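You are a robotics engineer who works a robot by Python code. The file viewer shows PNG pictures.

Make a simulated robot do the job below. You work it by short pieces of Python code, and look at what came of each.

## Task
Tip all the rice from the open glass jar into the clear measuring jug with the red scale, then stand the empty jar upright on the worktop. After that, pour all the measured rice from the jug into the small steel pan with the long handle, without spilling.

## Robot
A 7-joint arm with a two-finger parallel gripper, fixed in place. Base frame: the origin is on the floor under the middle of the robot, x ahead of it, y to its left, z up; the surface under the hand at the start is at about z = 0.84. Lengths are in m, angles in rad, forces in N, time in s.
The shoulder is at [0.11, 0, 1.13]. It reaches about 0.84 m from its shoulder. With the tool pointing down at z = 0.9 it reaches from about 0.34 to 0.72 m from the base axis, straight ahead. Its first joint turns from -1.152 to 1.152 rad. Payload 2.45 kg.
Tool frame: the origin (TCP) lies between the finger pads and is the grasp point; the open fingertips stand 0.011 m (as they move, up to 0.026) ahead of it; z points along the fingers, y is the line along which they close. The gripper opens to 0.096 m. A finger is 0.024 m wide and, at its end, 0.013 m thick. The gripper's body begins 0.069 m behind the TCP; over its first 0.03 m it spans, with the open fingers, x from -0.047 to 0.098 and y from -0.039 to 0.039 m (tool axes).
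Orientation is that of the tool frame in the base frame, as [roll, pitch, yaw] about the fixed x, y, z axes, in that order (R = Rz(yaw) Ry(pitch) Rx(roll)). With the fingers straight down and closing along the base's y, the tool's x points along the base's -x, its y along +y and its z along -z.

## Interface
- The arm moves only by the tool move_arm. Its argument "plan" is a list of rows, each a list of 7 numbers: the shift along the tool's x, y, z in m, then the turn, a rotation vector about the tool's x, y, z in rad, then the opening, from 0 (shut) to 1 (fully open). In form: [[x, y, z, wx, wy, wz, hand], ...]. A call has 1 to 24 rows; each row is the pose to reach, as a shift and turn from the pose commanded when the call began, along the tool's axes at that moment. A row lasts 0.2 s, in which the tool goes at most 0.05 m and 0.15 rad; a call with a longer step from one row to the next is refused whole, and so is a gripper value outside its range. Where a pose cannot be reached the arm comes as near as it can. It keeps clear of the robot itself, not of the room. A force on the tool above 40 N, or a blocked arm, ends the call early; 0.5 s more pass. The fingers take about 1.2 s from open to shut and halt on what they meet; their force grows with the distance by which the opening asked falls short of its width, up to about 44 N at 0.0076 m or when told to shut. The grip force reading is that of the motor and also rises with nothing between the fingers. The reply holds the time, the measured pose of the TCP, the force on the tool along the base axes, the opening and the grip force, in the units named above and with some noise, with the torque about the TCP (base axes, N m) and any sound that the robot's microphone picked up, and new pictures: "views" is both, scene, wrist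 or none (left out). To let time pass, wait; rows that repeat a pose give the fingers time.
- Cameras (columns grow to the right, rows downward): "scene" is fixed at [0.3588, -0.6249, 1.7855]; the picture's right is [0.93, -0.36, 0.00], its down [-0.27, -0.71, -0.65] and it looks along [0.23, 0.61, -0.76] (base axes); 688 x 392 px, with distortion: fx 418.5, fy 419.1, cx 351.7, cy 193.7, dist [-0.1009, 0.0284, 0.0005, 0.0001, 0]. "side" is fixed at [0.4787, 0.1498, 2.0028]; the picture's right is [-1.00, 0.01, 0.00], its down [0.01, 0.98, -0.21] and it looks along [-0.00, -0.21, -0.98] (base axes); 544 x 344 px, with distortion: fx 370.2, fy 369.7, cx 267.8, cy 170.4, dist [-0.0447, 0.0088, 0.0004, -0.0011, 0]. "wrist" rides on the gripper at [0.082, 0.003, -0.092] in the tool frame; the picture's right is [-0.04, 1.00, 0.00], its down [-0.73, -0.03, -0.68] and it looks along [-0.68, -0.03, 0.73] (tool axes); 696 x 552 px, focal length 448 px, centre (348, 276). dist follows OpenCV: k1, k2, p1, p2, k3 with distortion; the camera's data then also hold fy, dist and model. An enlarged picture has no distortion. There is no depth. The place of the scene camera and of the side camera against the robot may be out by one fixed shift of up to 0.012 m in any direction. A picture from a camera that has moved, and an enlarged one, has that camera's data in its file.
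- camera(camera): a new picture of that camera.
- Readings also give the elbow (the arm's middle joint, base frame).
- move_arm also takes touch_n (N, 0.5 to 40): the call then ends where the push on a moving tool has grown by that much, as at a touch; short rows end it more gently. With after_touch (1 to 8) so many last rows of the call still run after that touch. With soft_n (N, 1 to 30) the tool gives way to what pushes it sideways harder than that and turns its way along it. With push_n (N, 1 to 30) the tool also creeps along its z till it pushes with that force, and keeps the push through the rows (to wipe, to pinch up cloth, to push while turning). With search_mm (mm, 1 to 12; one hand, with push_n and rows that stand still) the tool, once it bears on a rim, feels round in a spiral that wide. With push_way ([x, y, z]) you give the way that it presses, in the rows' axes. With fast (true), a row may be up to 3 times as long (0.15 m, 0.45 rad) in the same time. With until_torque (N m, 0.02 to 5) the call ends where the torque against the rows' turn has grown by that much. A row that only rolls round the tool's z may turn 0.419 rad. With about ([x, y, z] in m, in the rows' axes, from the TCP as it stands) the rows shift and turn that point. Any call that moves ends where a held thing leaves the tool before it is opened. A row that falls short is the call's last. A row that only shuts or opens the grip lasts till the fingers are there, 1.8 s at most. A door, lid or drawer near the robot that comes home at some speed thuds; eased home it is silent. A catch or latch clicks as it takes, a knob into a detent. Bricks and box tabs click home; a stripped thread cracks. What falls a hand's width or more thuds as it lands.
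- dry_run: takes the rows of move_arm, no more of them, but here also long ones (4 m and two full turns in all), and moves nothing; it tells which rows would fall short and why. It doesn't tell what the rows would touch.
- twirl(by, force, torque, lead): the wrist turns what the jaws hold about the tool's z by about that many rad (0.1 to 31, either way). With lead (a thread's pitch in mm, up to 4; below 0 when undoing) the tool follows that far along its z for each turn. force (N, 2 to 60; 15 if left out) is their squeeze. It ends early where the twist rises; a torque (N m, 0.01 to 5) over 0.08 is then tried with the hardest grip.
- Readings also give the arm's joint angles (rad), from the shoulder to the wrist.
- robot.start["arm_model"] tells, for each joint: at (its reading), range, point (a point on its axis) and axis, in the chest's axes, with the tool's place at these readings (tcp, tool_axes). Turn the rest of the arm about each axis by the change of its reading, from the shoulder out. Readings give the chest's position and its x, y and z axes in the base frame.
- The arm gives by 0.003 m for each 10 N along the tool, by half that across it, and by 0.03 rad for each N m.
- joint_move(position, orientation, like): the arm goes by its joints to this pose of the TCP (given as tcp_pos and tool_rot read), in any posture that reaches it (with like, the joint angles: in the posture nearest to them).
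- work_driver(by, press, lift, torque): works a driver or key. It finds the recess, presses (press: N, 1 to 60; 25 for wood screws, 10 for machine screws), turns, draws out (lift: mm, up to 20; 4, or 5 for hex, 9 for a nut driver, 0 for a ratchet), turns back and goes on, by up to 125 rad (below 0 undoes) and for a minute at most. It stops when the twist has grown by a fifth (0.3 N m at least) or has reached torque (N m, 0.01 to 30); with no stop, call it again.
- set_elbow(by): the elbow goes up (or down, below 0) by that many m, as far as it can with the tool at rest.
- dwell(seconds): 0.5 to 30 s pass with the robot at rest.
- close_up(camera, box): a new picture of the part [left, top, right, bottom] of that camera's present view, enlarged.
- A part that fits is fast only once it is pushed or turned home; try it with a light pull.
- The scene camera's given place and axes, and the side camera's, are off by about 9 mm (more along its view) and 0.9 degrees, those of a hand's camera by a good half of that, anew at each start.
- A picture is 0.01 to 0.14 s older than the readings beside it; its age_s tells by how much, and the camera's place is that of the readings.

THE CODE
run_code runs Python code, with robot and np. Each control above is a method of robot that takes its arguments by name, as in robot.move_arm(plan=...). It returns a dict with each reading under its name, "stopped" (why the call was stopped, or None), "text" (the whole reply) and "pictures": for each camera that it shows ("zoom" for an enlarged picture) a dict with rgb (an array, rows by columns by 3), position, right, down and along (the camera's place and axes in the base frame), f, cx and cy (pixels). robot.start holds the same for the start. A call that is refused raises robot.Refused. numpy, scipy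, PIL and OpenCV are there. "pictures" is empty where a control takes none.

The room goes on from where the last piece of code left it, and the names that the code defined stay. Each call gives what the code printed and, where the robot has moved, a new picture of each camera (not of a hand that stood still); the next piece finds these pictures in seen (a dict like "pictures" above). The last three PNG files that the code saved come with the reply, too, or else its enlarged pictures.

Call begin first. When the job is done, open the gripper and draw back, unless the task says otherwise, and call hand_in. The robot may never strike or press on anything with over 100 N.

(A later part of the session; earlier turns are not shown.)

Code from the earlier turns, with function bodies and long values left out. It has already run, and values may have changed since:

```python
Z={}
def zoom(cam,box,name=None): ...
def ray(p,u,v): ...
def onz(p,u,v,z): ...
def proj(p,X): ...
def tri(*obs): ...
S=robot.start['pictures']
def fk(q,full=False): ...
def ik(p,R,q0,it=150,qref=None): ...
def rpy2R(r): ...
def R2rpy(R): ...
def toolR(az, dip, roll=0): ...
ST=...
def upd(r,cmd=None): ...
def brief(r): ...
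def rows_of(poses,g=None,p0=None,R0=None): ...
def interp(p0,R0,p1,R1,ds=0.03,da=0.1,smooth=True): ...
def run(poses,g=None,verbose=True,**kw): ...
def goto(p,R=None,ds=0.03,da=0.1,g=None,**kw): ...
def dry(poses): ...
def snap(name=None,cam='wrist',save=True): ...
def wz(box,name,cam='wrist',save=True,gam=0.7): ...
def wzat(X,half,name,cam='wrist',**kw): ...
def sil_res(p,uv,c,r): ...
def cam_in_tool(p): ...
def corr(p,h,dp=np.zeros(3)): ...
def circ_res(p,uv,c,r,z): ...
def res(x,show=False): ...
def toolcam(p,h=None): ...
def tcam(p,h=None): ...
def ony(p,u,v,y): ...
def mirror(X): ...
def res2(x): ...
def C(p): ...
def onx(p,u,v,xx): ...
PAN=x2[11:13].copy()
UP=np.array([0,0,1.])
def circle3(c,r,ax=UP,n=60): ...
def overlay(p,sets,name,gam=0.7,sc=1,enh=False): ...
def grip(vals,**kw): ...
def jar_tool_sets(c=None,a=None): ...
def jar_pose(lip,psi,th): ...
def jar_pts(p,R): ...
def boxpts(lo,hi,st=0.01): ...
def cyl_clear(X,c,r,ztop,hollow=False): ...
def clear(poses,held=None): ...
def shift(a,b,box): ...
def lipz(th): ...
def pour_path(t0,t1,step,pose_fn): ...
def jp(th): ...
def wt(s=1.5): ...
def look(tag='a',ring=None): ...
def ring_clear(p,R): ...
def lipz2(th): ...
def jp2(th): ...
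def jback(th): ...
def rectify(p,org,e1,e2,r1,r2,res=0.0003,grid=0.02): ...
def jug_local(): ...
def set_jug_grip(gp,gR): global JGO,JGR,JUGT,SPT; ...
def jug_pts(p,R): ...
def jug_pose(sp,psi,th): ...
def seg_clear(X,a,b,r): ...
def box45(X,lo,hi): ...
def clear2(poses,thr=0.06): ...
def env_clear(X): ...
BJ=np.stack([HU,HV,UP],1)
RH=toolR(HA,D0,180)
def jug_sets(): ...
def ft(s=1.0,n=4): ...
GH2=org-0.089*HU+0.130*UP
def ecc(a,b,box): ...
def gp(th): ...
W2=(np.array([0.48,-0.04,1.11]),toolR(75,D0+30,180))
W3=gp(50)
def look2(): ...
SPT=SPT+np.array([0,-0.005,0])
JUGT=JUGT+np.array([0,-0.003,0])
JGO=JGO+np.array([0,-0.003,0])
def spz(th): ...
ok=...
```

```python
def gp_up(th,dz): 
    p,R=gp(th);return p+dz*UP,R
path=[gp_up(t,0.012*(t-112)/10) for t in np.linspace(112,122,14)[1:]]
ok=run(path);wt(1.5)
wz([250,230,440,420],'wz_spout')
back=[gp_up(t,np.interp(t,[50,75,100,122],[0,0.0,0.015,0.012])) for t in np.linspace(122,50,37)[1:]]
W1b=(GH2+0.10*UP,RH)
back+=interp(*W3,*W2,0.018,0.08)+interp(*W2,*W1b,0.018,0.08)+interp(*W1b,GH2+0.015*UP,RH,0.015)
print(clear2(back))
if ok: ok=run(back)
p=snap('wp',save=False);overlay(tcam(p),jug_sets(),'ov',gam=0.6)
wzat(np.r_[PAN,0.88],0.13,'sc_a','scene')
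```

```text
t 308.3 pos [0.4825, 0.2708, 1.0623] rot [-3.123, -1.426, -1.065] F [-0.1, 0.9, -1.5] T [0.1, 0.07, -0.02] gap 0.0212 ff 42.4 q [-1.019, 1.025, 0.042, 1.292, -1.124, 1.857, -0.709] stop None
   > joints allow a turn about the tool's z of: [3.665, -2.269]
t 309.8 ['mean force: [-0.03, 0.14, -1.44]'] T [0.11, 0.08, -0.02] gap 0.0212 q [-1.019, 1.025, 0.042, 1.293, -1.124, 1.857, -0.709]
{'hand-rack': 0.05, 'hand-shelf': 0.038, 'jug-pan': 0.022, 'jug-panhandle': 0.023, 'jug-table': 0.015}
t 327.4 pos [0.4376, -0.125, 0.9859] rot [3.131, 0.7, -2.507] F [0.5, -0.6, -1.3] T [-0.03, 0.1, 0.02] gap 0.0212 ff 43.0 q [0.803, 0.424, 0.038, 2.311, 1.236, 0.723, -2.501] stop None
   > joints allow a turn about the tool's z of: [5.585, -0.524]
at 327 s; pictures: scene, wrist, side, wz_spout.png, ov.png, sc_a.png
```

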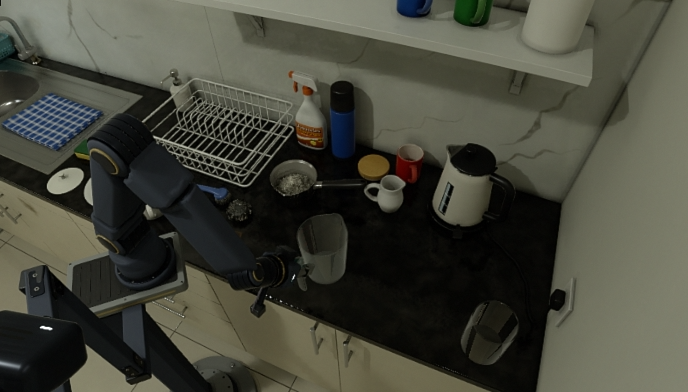

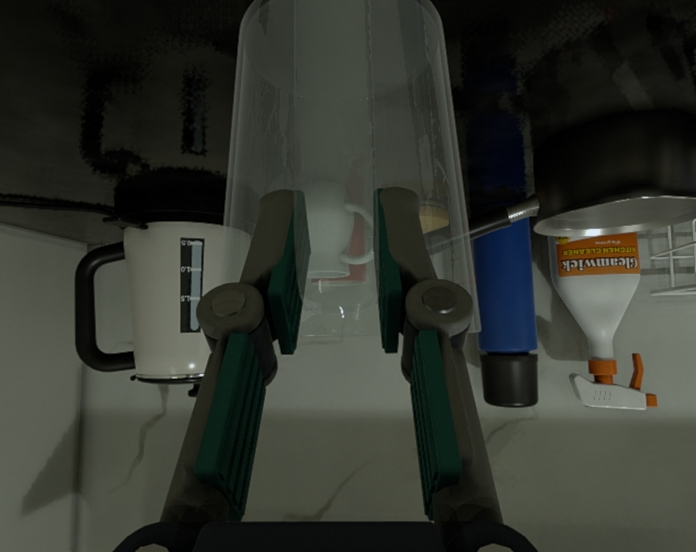

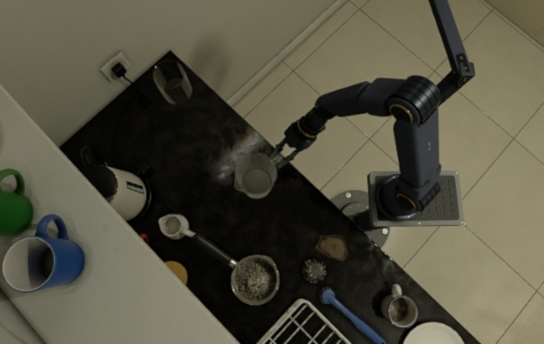

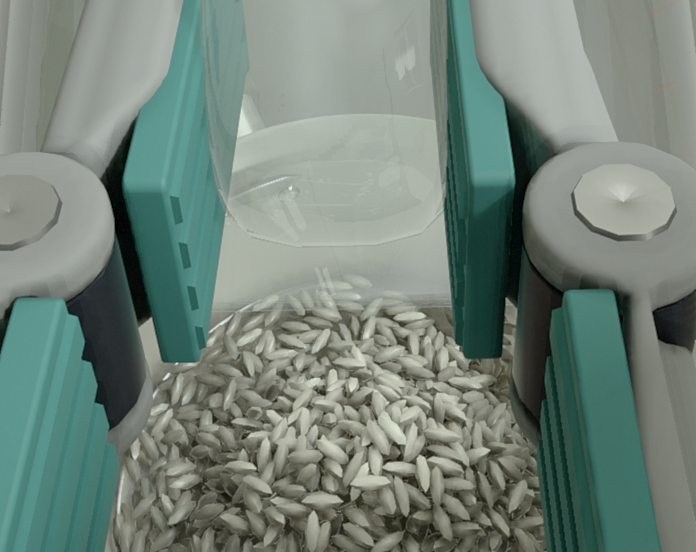

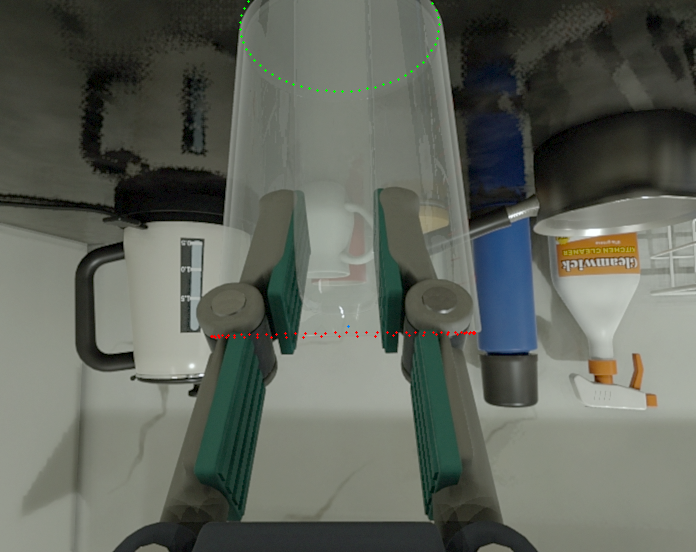

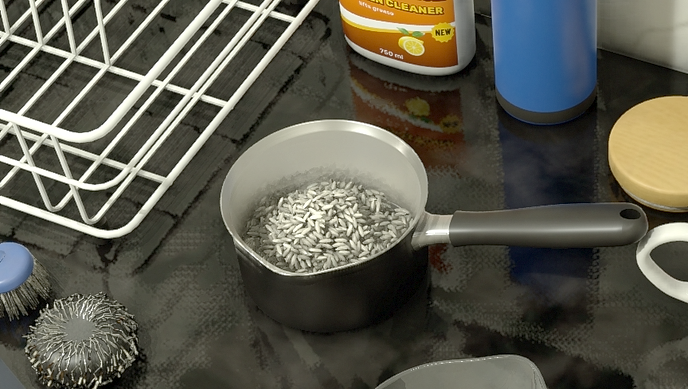

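```python
dz=0.004
goto(GH2+dz*UP,RH,ds=0.003,verbose=False)
while dz>-0.004:
    F,T=ft(n=2);print(round(dz,4),ST['mp'][2],F,T@BJ)
    if F[2]>-0.6: break
    dz-=0.001;goto(GH2+dz*UP,RH,ds=0.001,verbose=False)
grip([0.12,0.18,0.23,0.3,0.42])
goto(ST['p']-0.06*RH[:,2],ds=0.008,touch_n=3)
goto(ST['p']+0.12*UP,ds=0.02,verbose=False)
goto([0.43,-0.10,1.25],toolR(20,90,180),g=1.0)
wz([260,200,390,310],'sc_jug3','scene')
wz([130,40,330,215],'sd_f1','side')
wz([160,160,360,330],'sd_f2','side')
```

```text
0.004 0.973 [ 0.14 -0.01 -1.85] [-0.0042  0.128   0.025 ]
0.003 0.9725 [-0.015  0.045 -1.625] [-0.0031  0.096  -0.01  ]
0.002 0.9719 [-0.045 -0.005 -1.41 ] [-0.0052  0.135   0.005 ]
0.001 0.9711 [-0.26   0.21  -1.415] [-0.0132  0.141   0.    ]
0.0 0.97 [-0.005 -0.02  -1.65 ] [-0.0152  0.155   0.    ]
-0.001 0.9696 [-0.13  0.11 -1.53] [ 0.0199  0.11   -0.02  ]
-0.002 0.9696 [-0.515 -0.06  -0.1  ] [-0.0191  0.083  -0.005 ]
t 341.4 pos [0.4383, -0.1242, 0.9696] rot [3.132, 0.699, -2.505] F [0.0, -0.7, 0.1] T [-0.02, 0.02, 0.0] gap 0.0402 ff 0.0 q [0.81, 0.476, 0.052, 2.314, 1.293, 0.698, -2.576] stop None
   > mean force: [0.28, -0.3, -0.03]
   > joints allow a turn about the tool's z of: [5.585, -0.524]
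t 344.6 pos [0.4078, -0.1467, 1.0138] rot [3.132, 0.699, -2.505] F [0.1, 0.3, -0.3] T [-0.02, 0.01, 0.0] gap 0.0402 ff 0.0 q [0.862, 0.326, -0.035, 2.313, 1.077, 0.834, -2.421] stop None
   > joints allow a turn about the tool's z of: [5.585, -0.524]
t 349.6 pos [0.4304, -0.1012, 1.2503] rot [3.134, 0.003, -2.795] F [0.8, 0.6, -0.3] T [0.01, -0.01, 0.05] gap 0.0958 ff 0.0 q [0.56, 0.031, 0.258, 1.581, -0.002, 1.532, -0.648] stop None
   > joints allow a turn about the tool's z of: [3.665, -2.269]
at 350 s; pictures: scene, wrist, side, sc_jug3.png, sd_f1.png, sd_f2.png
```

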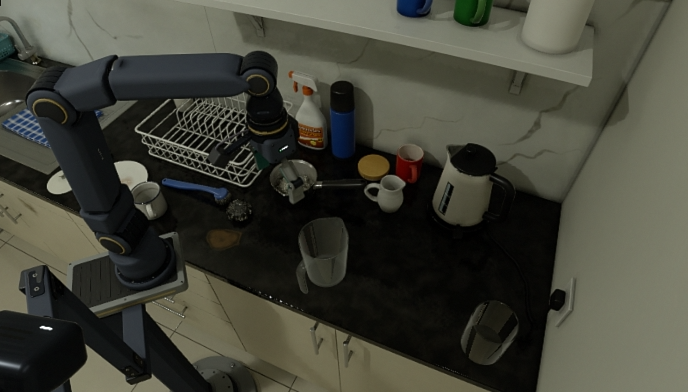

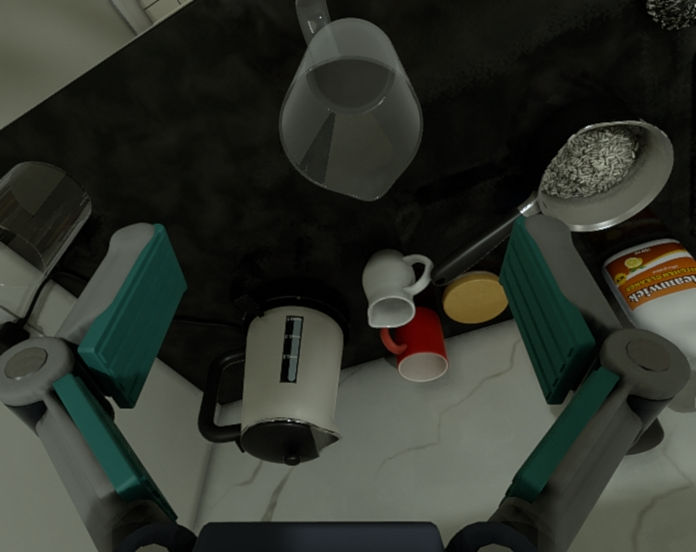

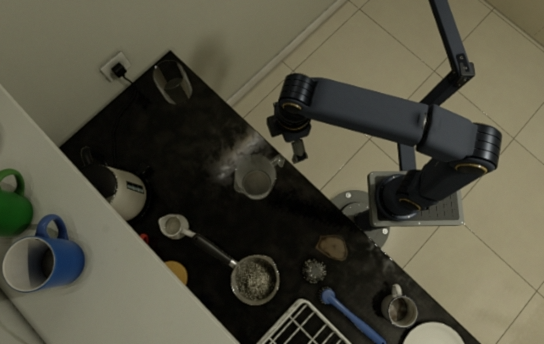

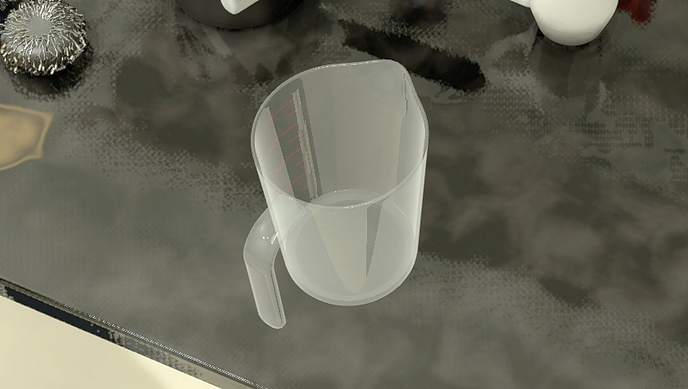

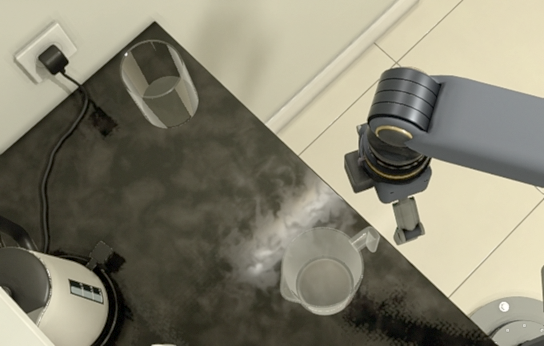

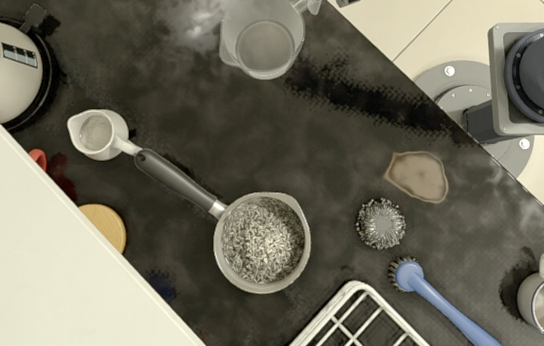

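```python
a=S['scene']['rgb'];b=robot.camera(camera='scene')['pictures']['scene']['rgb']
for n,box in {'kettle':(430,140,515,230),'creamer':(362,172,408,215),'redmug':(394,142,425,185),'lid':(356,152,392,180),'thermos':(328,78,358,160),'spray':(305,70,330,152),'panhandle':(315,176,366,192),'scourer':(224,198,254,224),'brush':(163,177,232,204),'mug':(130,182,166,220),'rack':(135,125,200,170),'jug':(295,215,352,294)}.items(): print(n,shift(a,b,box))
p=zoom('side',[160,210,300,320],'sd_pan_end');print('pan',shift(Z['sd_pan']['rgb'],p['rgb'],(150,70,300,190)))
```

```text
kettle (0, 0, 0.986)
creamer (0, 0, 0.994)
redmug (0, 0, 0.996)
lid (0, 0, 0.999)
thermos (0, 0, 0.998)
spray (0, 0, 1.0)
panhandle (0, 0, 0.995)
scourer (0, 0, 0.998)
brush (0, 0, 0.999)
mug (0, 0, 0.957)
rack (0, 0, 1.0)
jug (0, 0, 0.99)
sd_pan_end {'position': [0.4787, 0.1498, 2.0028], 'right': [-1.0, 0.0075, 0.0], 'down': [0.0074, 0.9782, -0.2074], 'along': [-0.0016, -0.2074, -0.9783], 'f': 1147.4, 'cx': 390.1, 'cy': -123.2, 'age_s': 0.064, 'rgb': (346, 544, 3)}
pan (0, 0, 0.993)
at 350 s; pictures: 389_zoom.png
```

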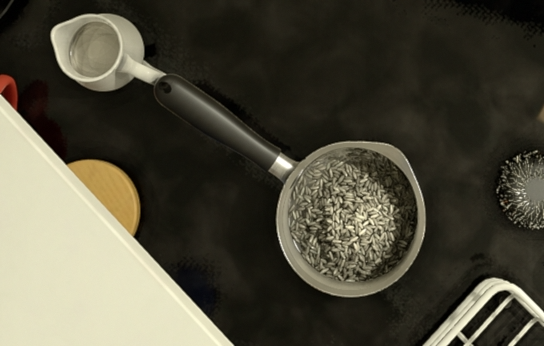

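Request:
hand_in()

```text
Handed in.
```

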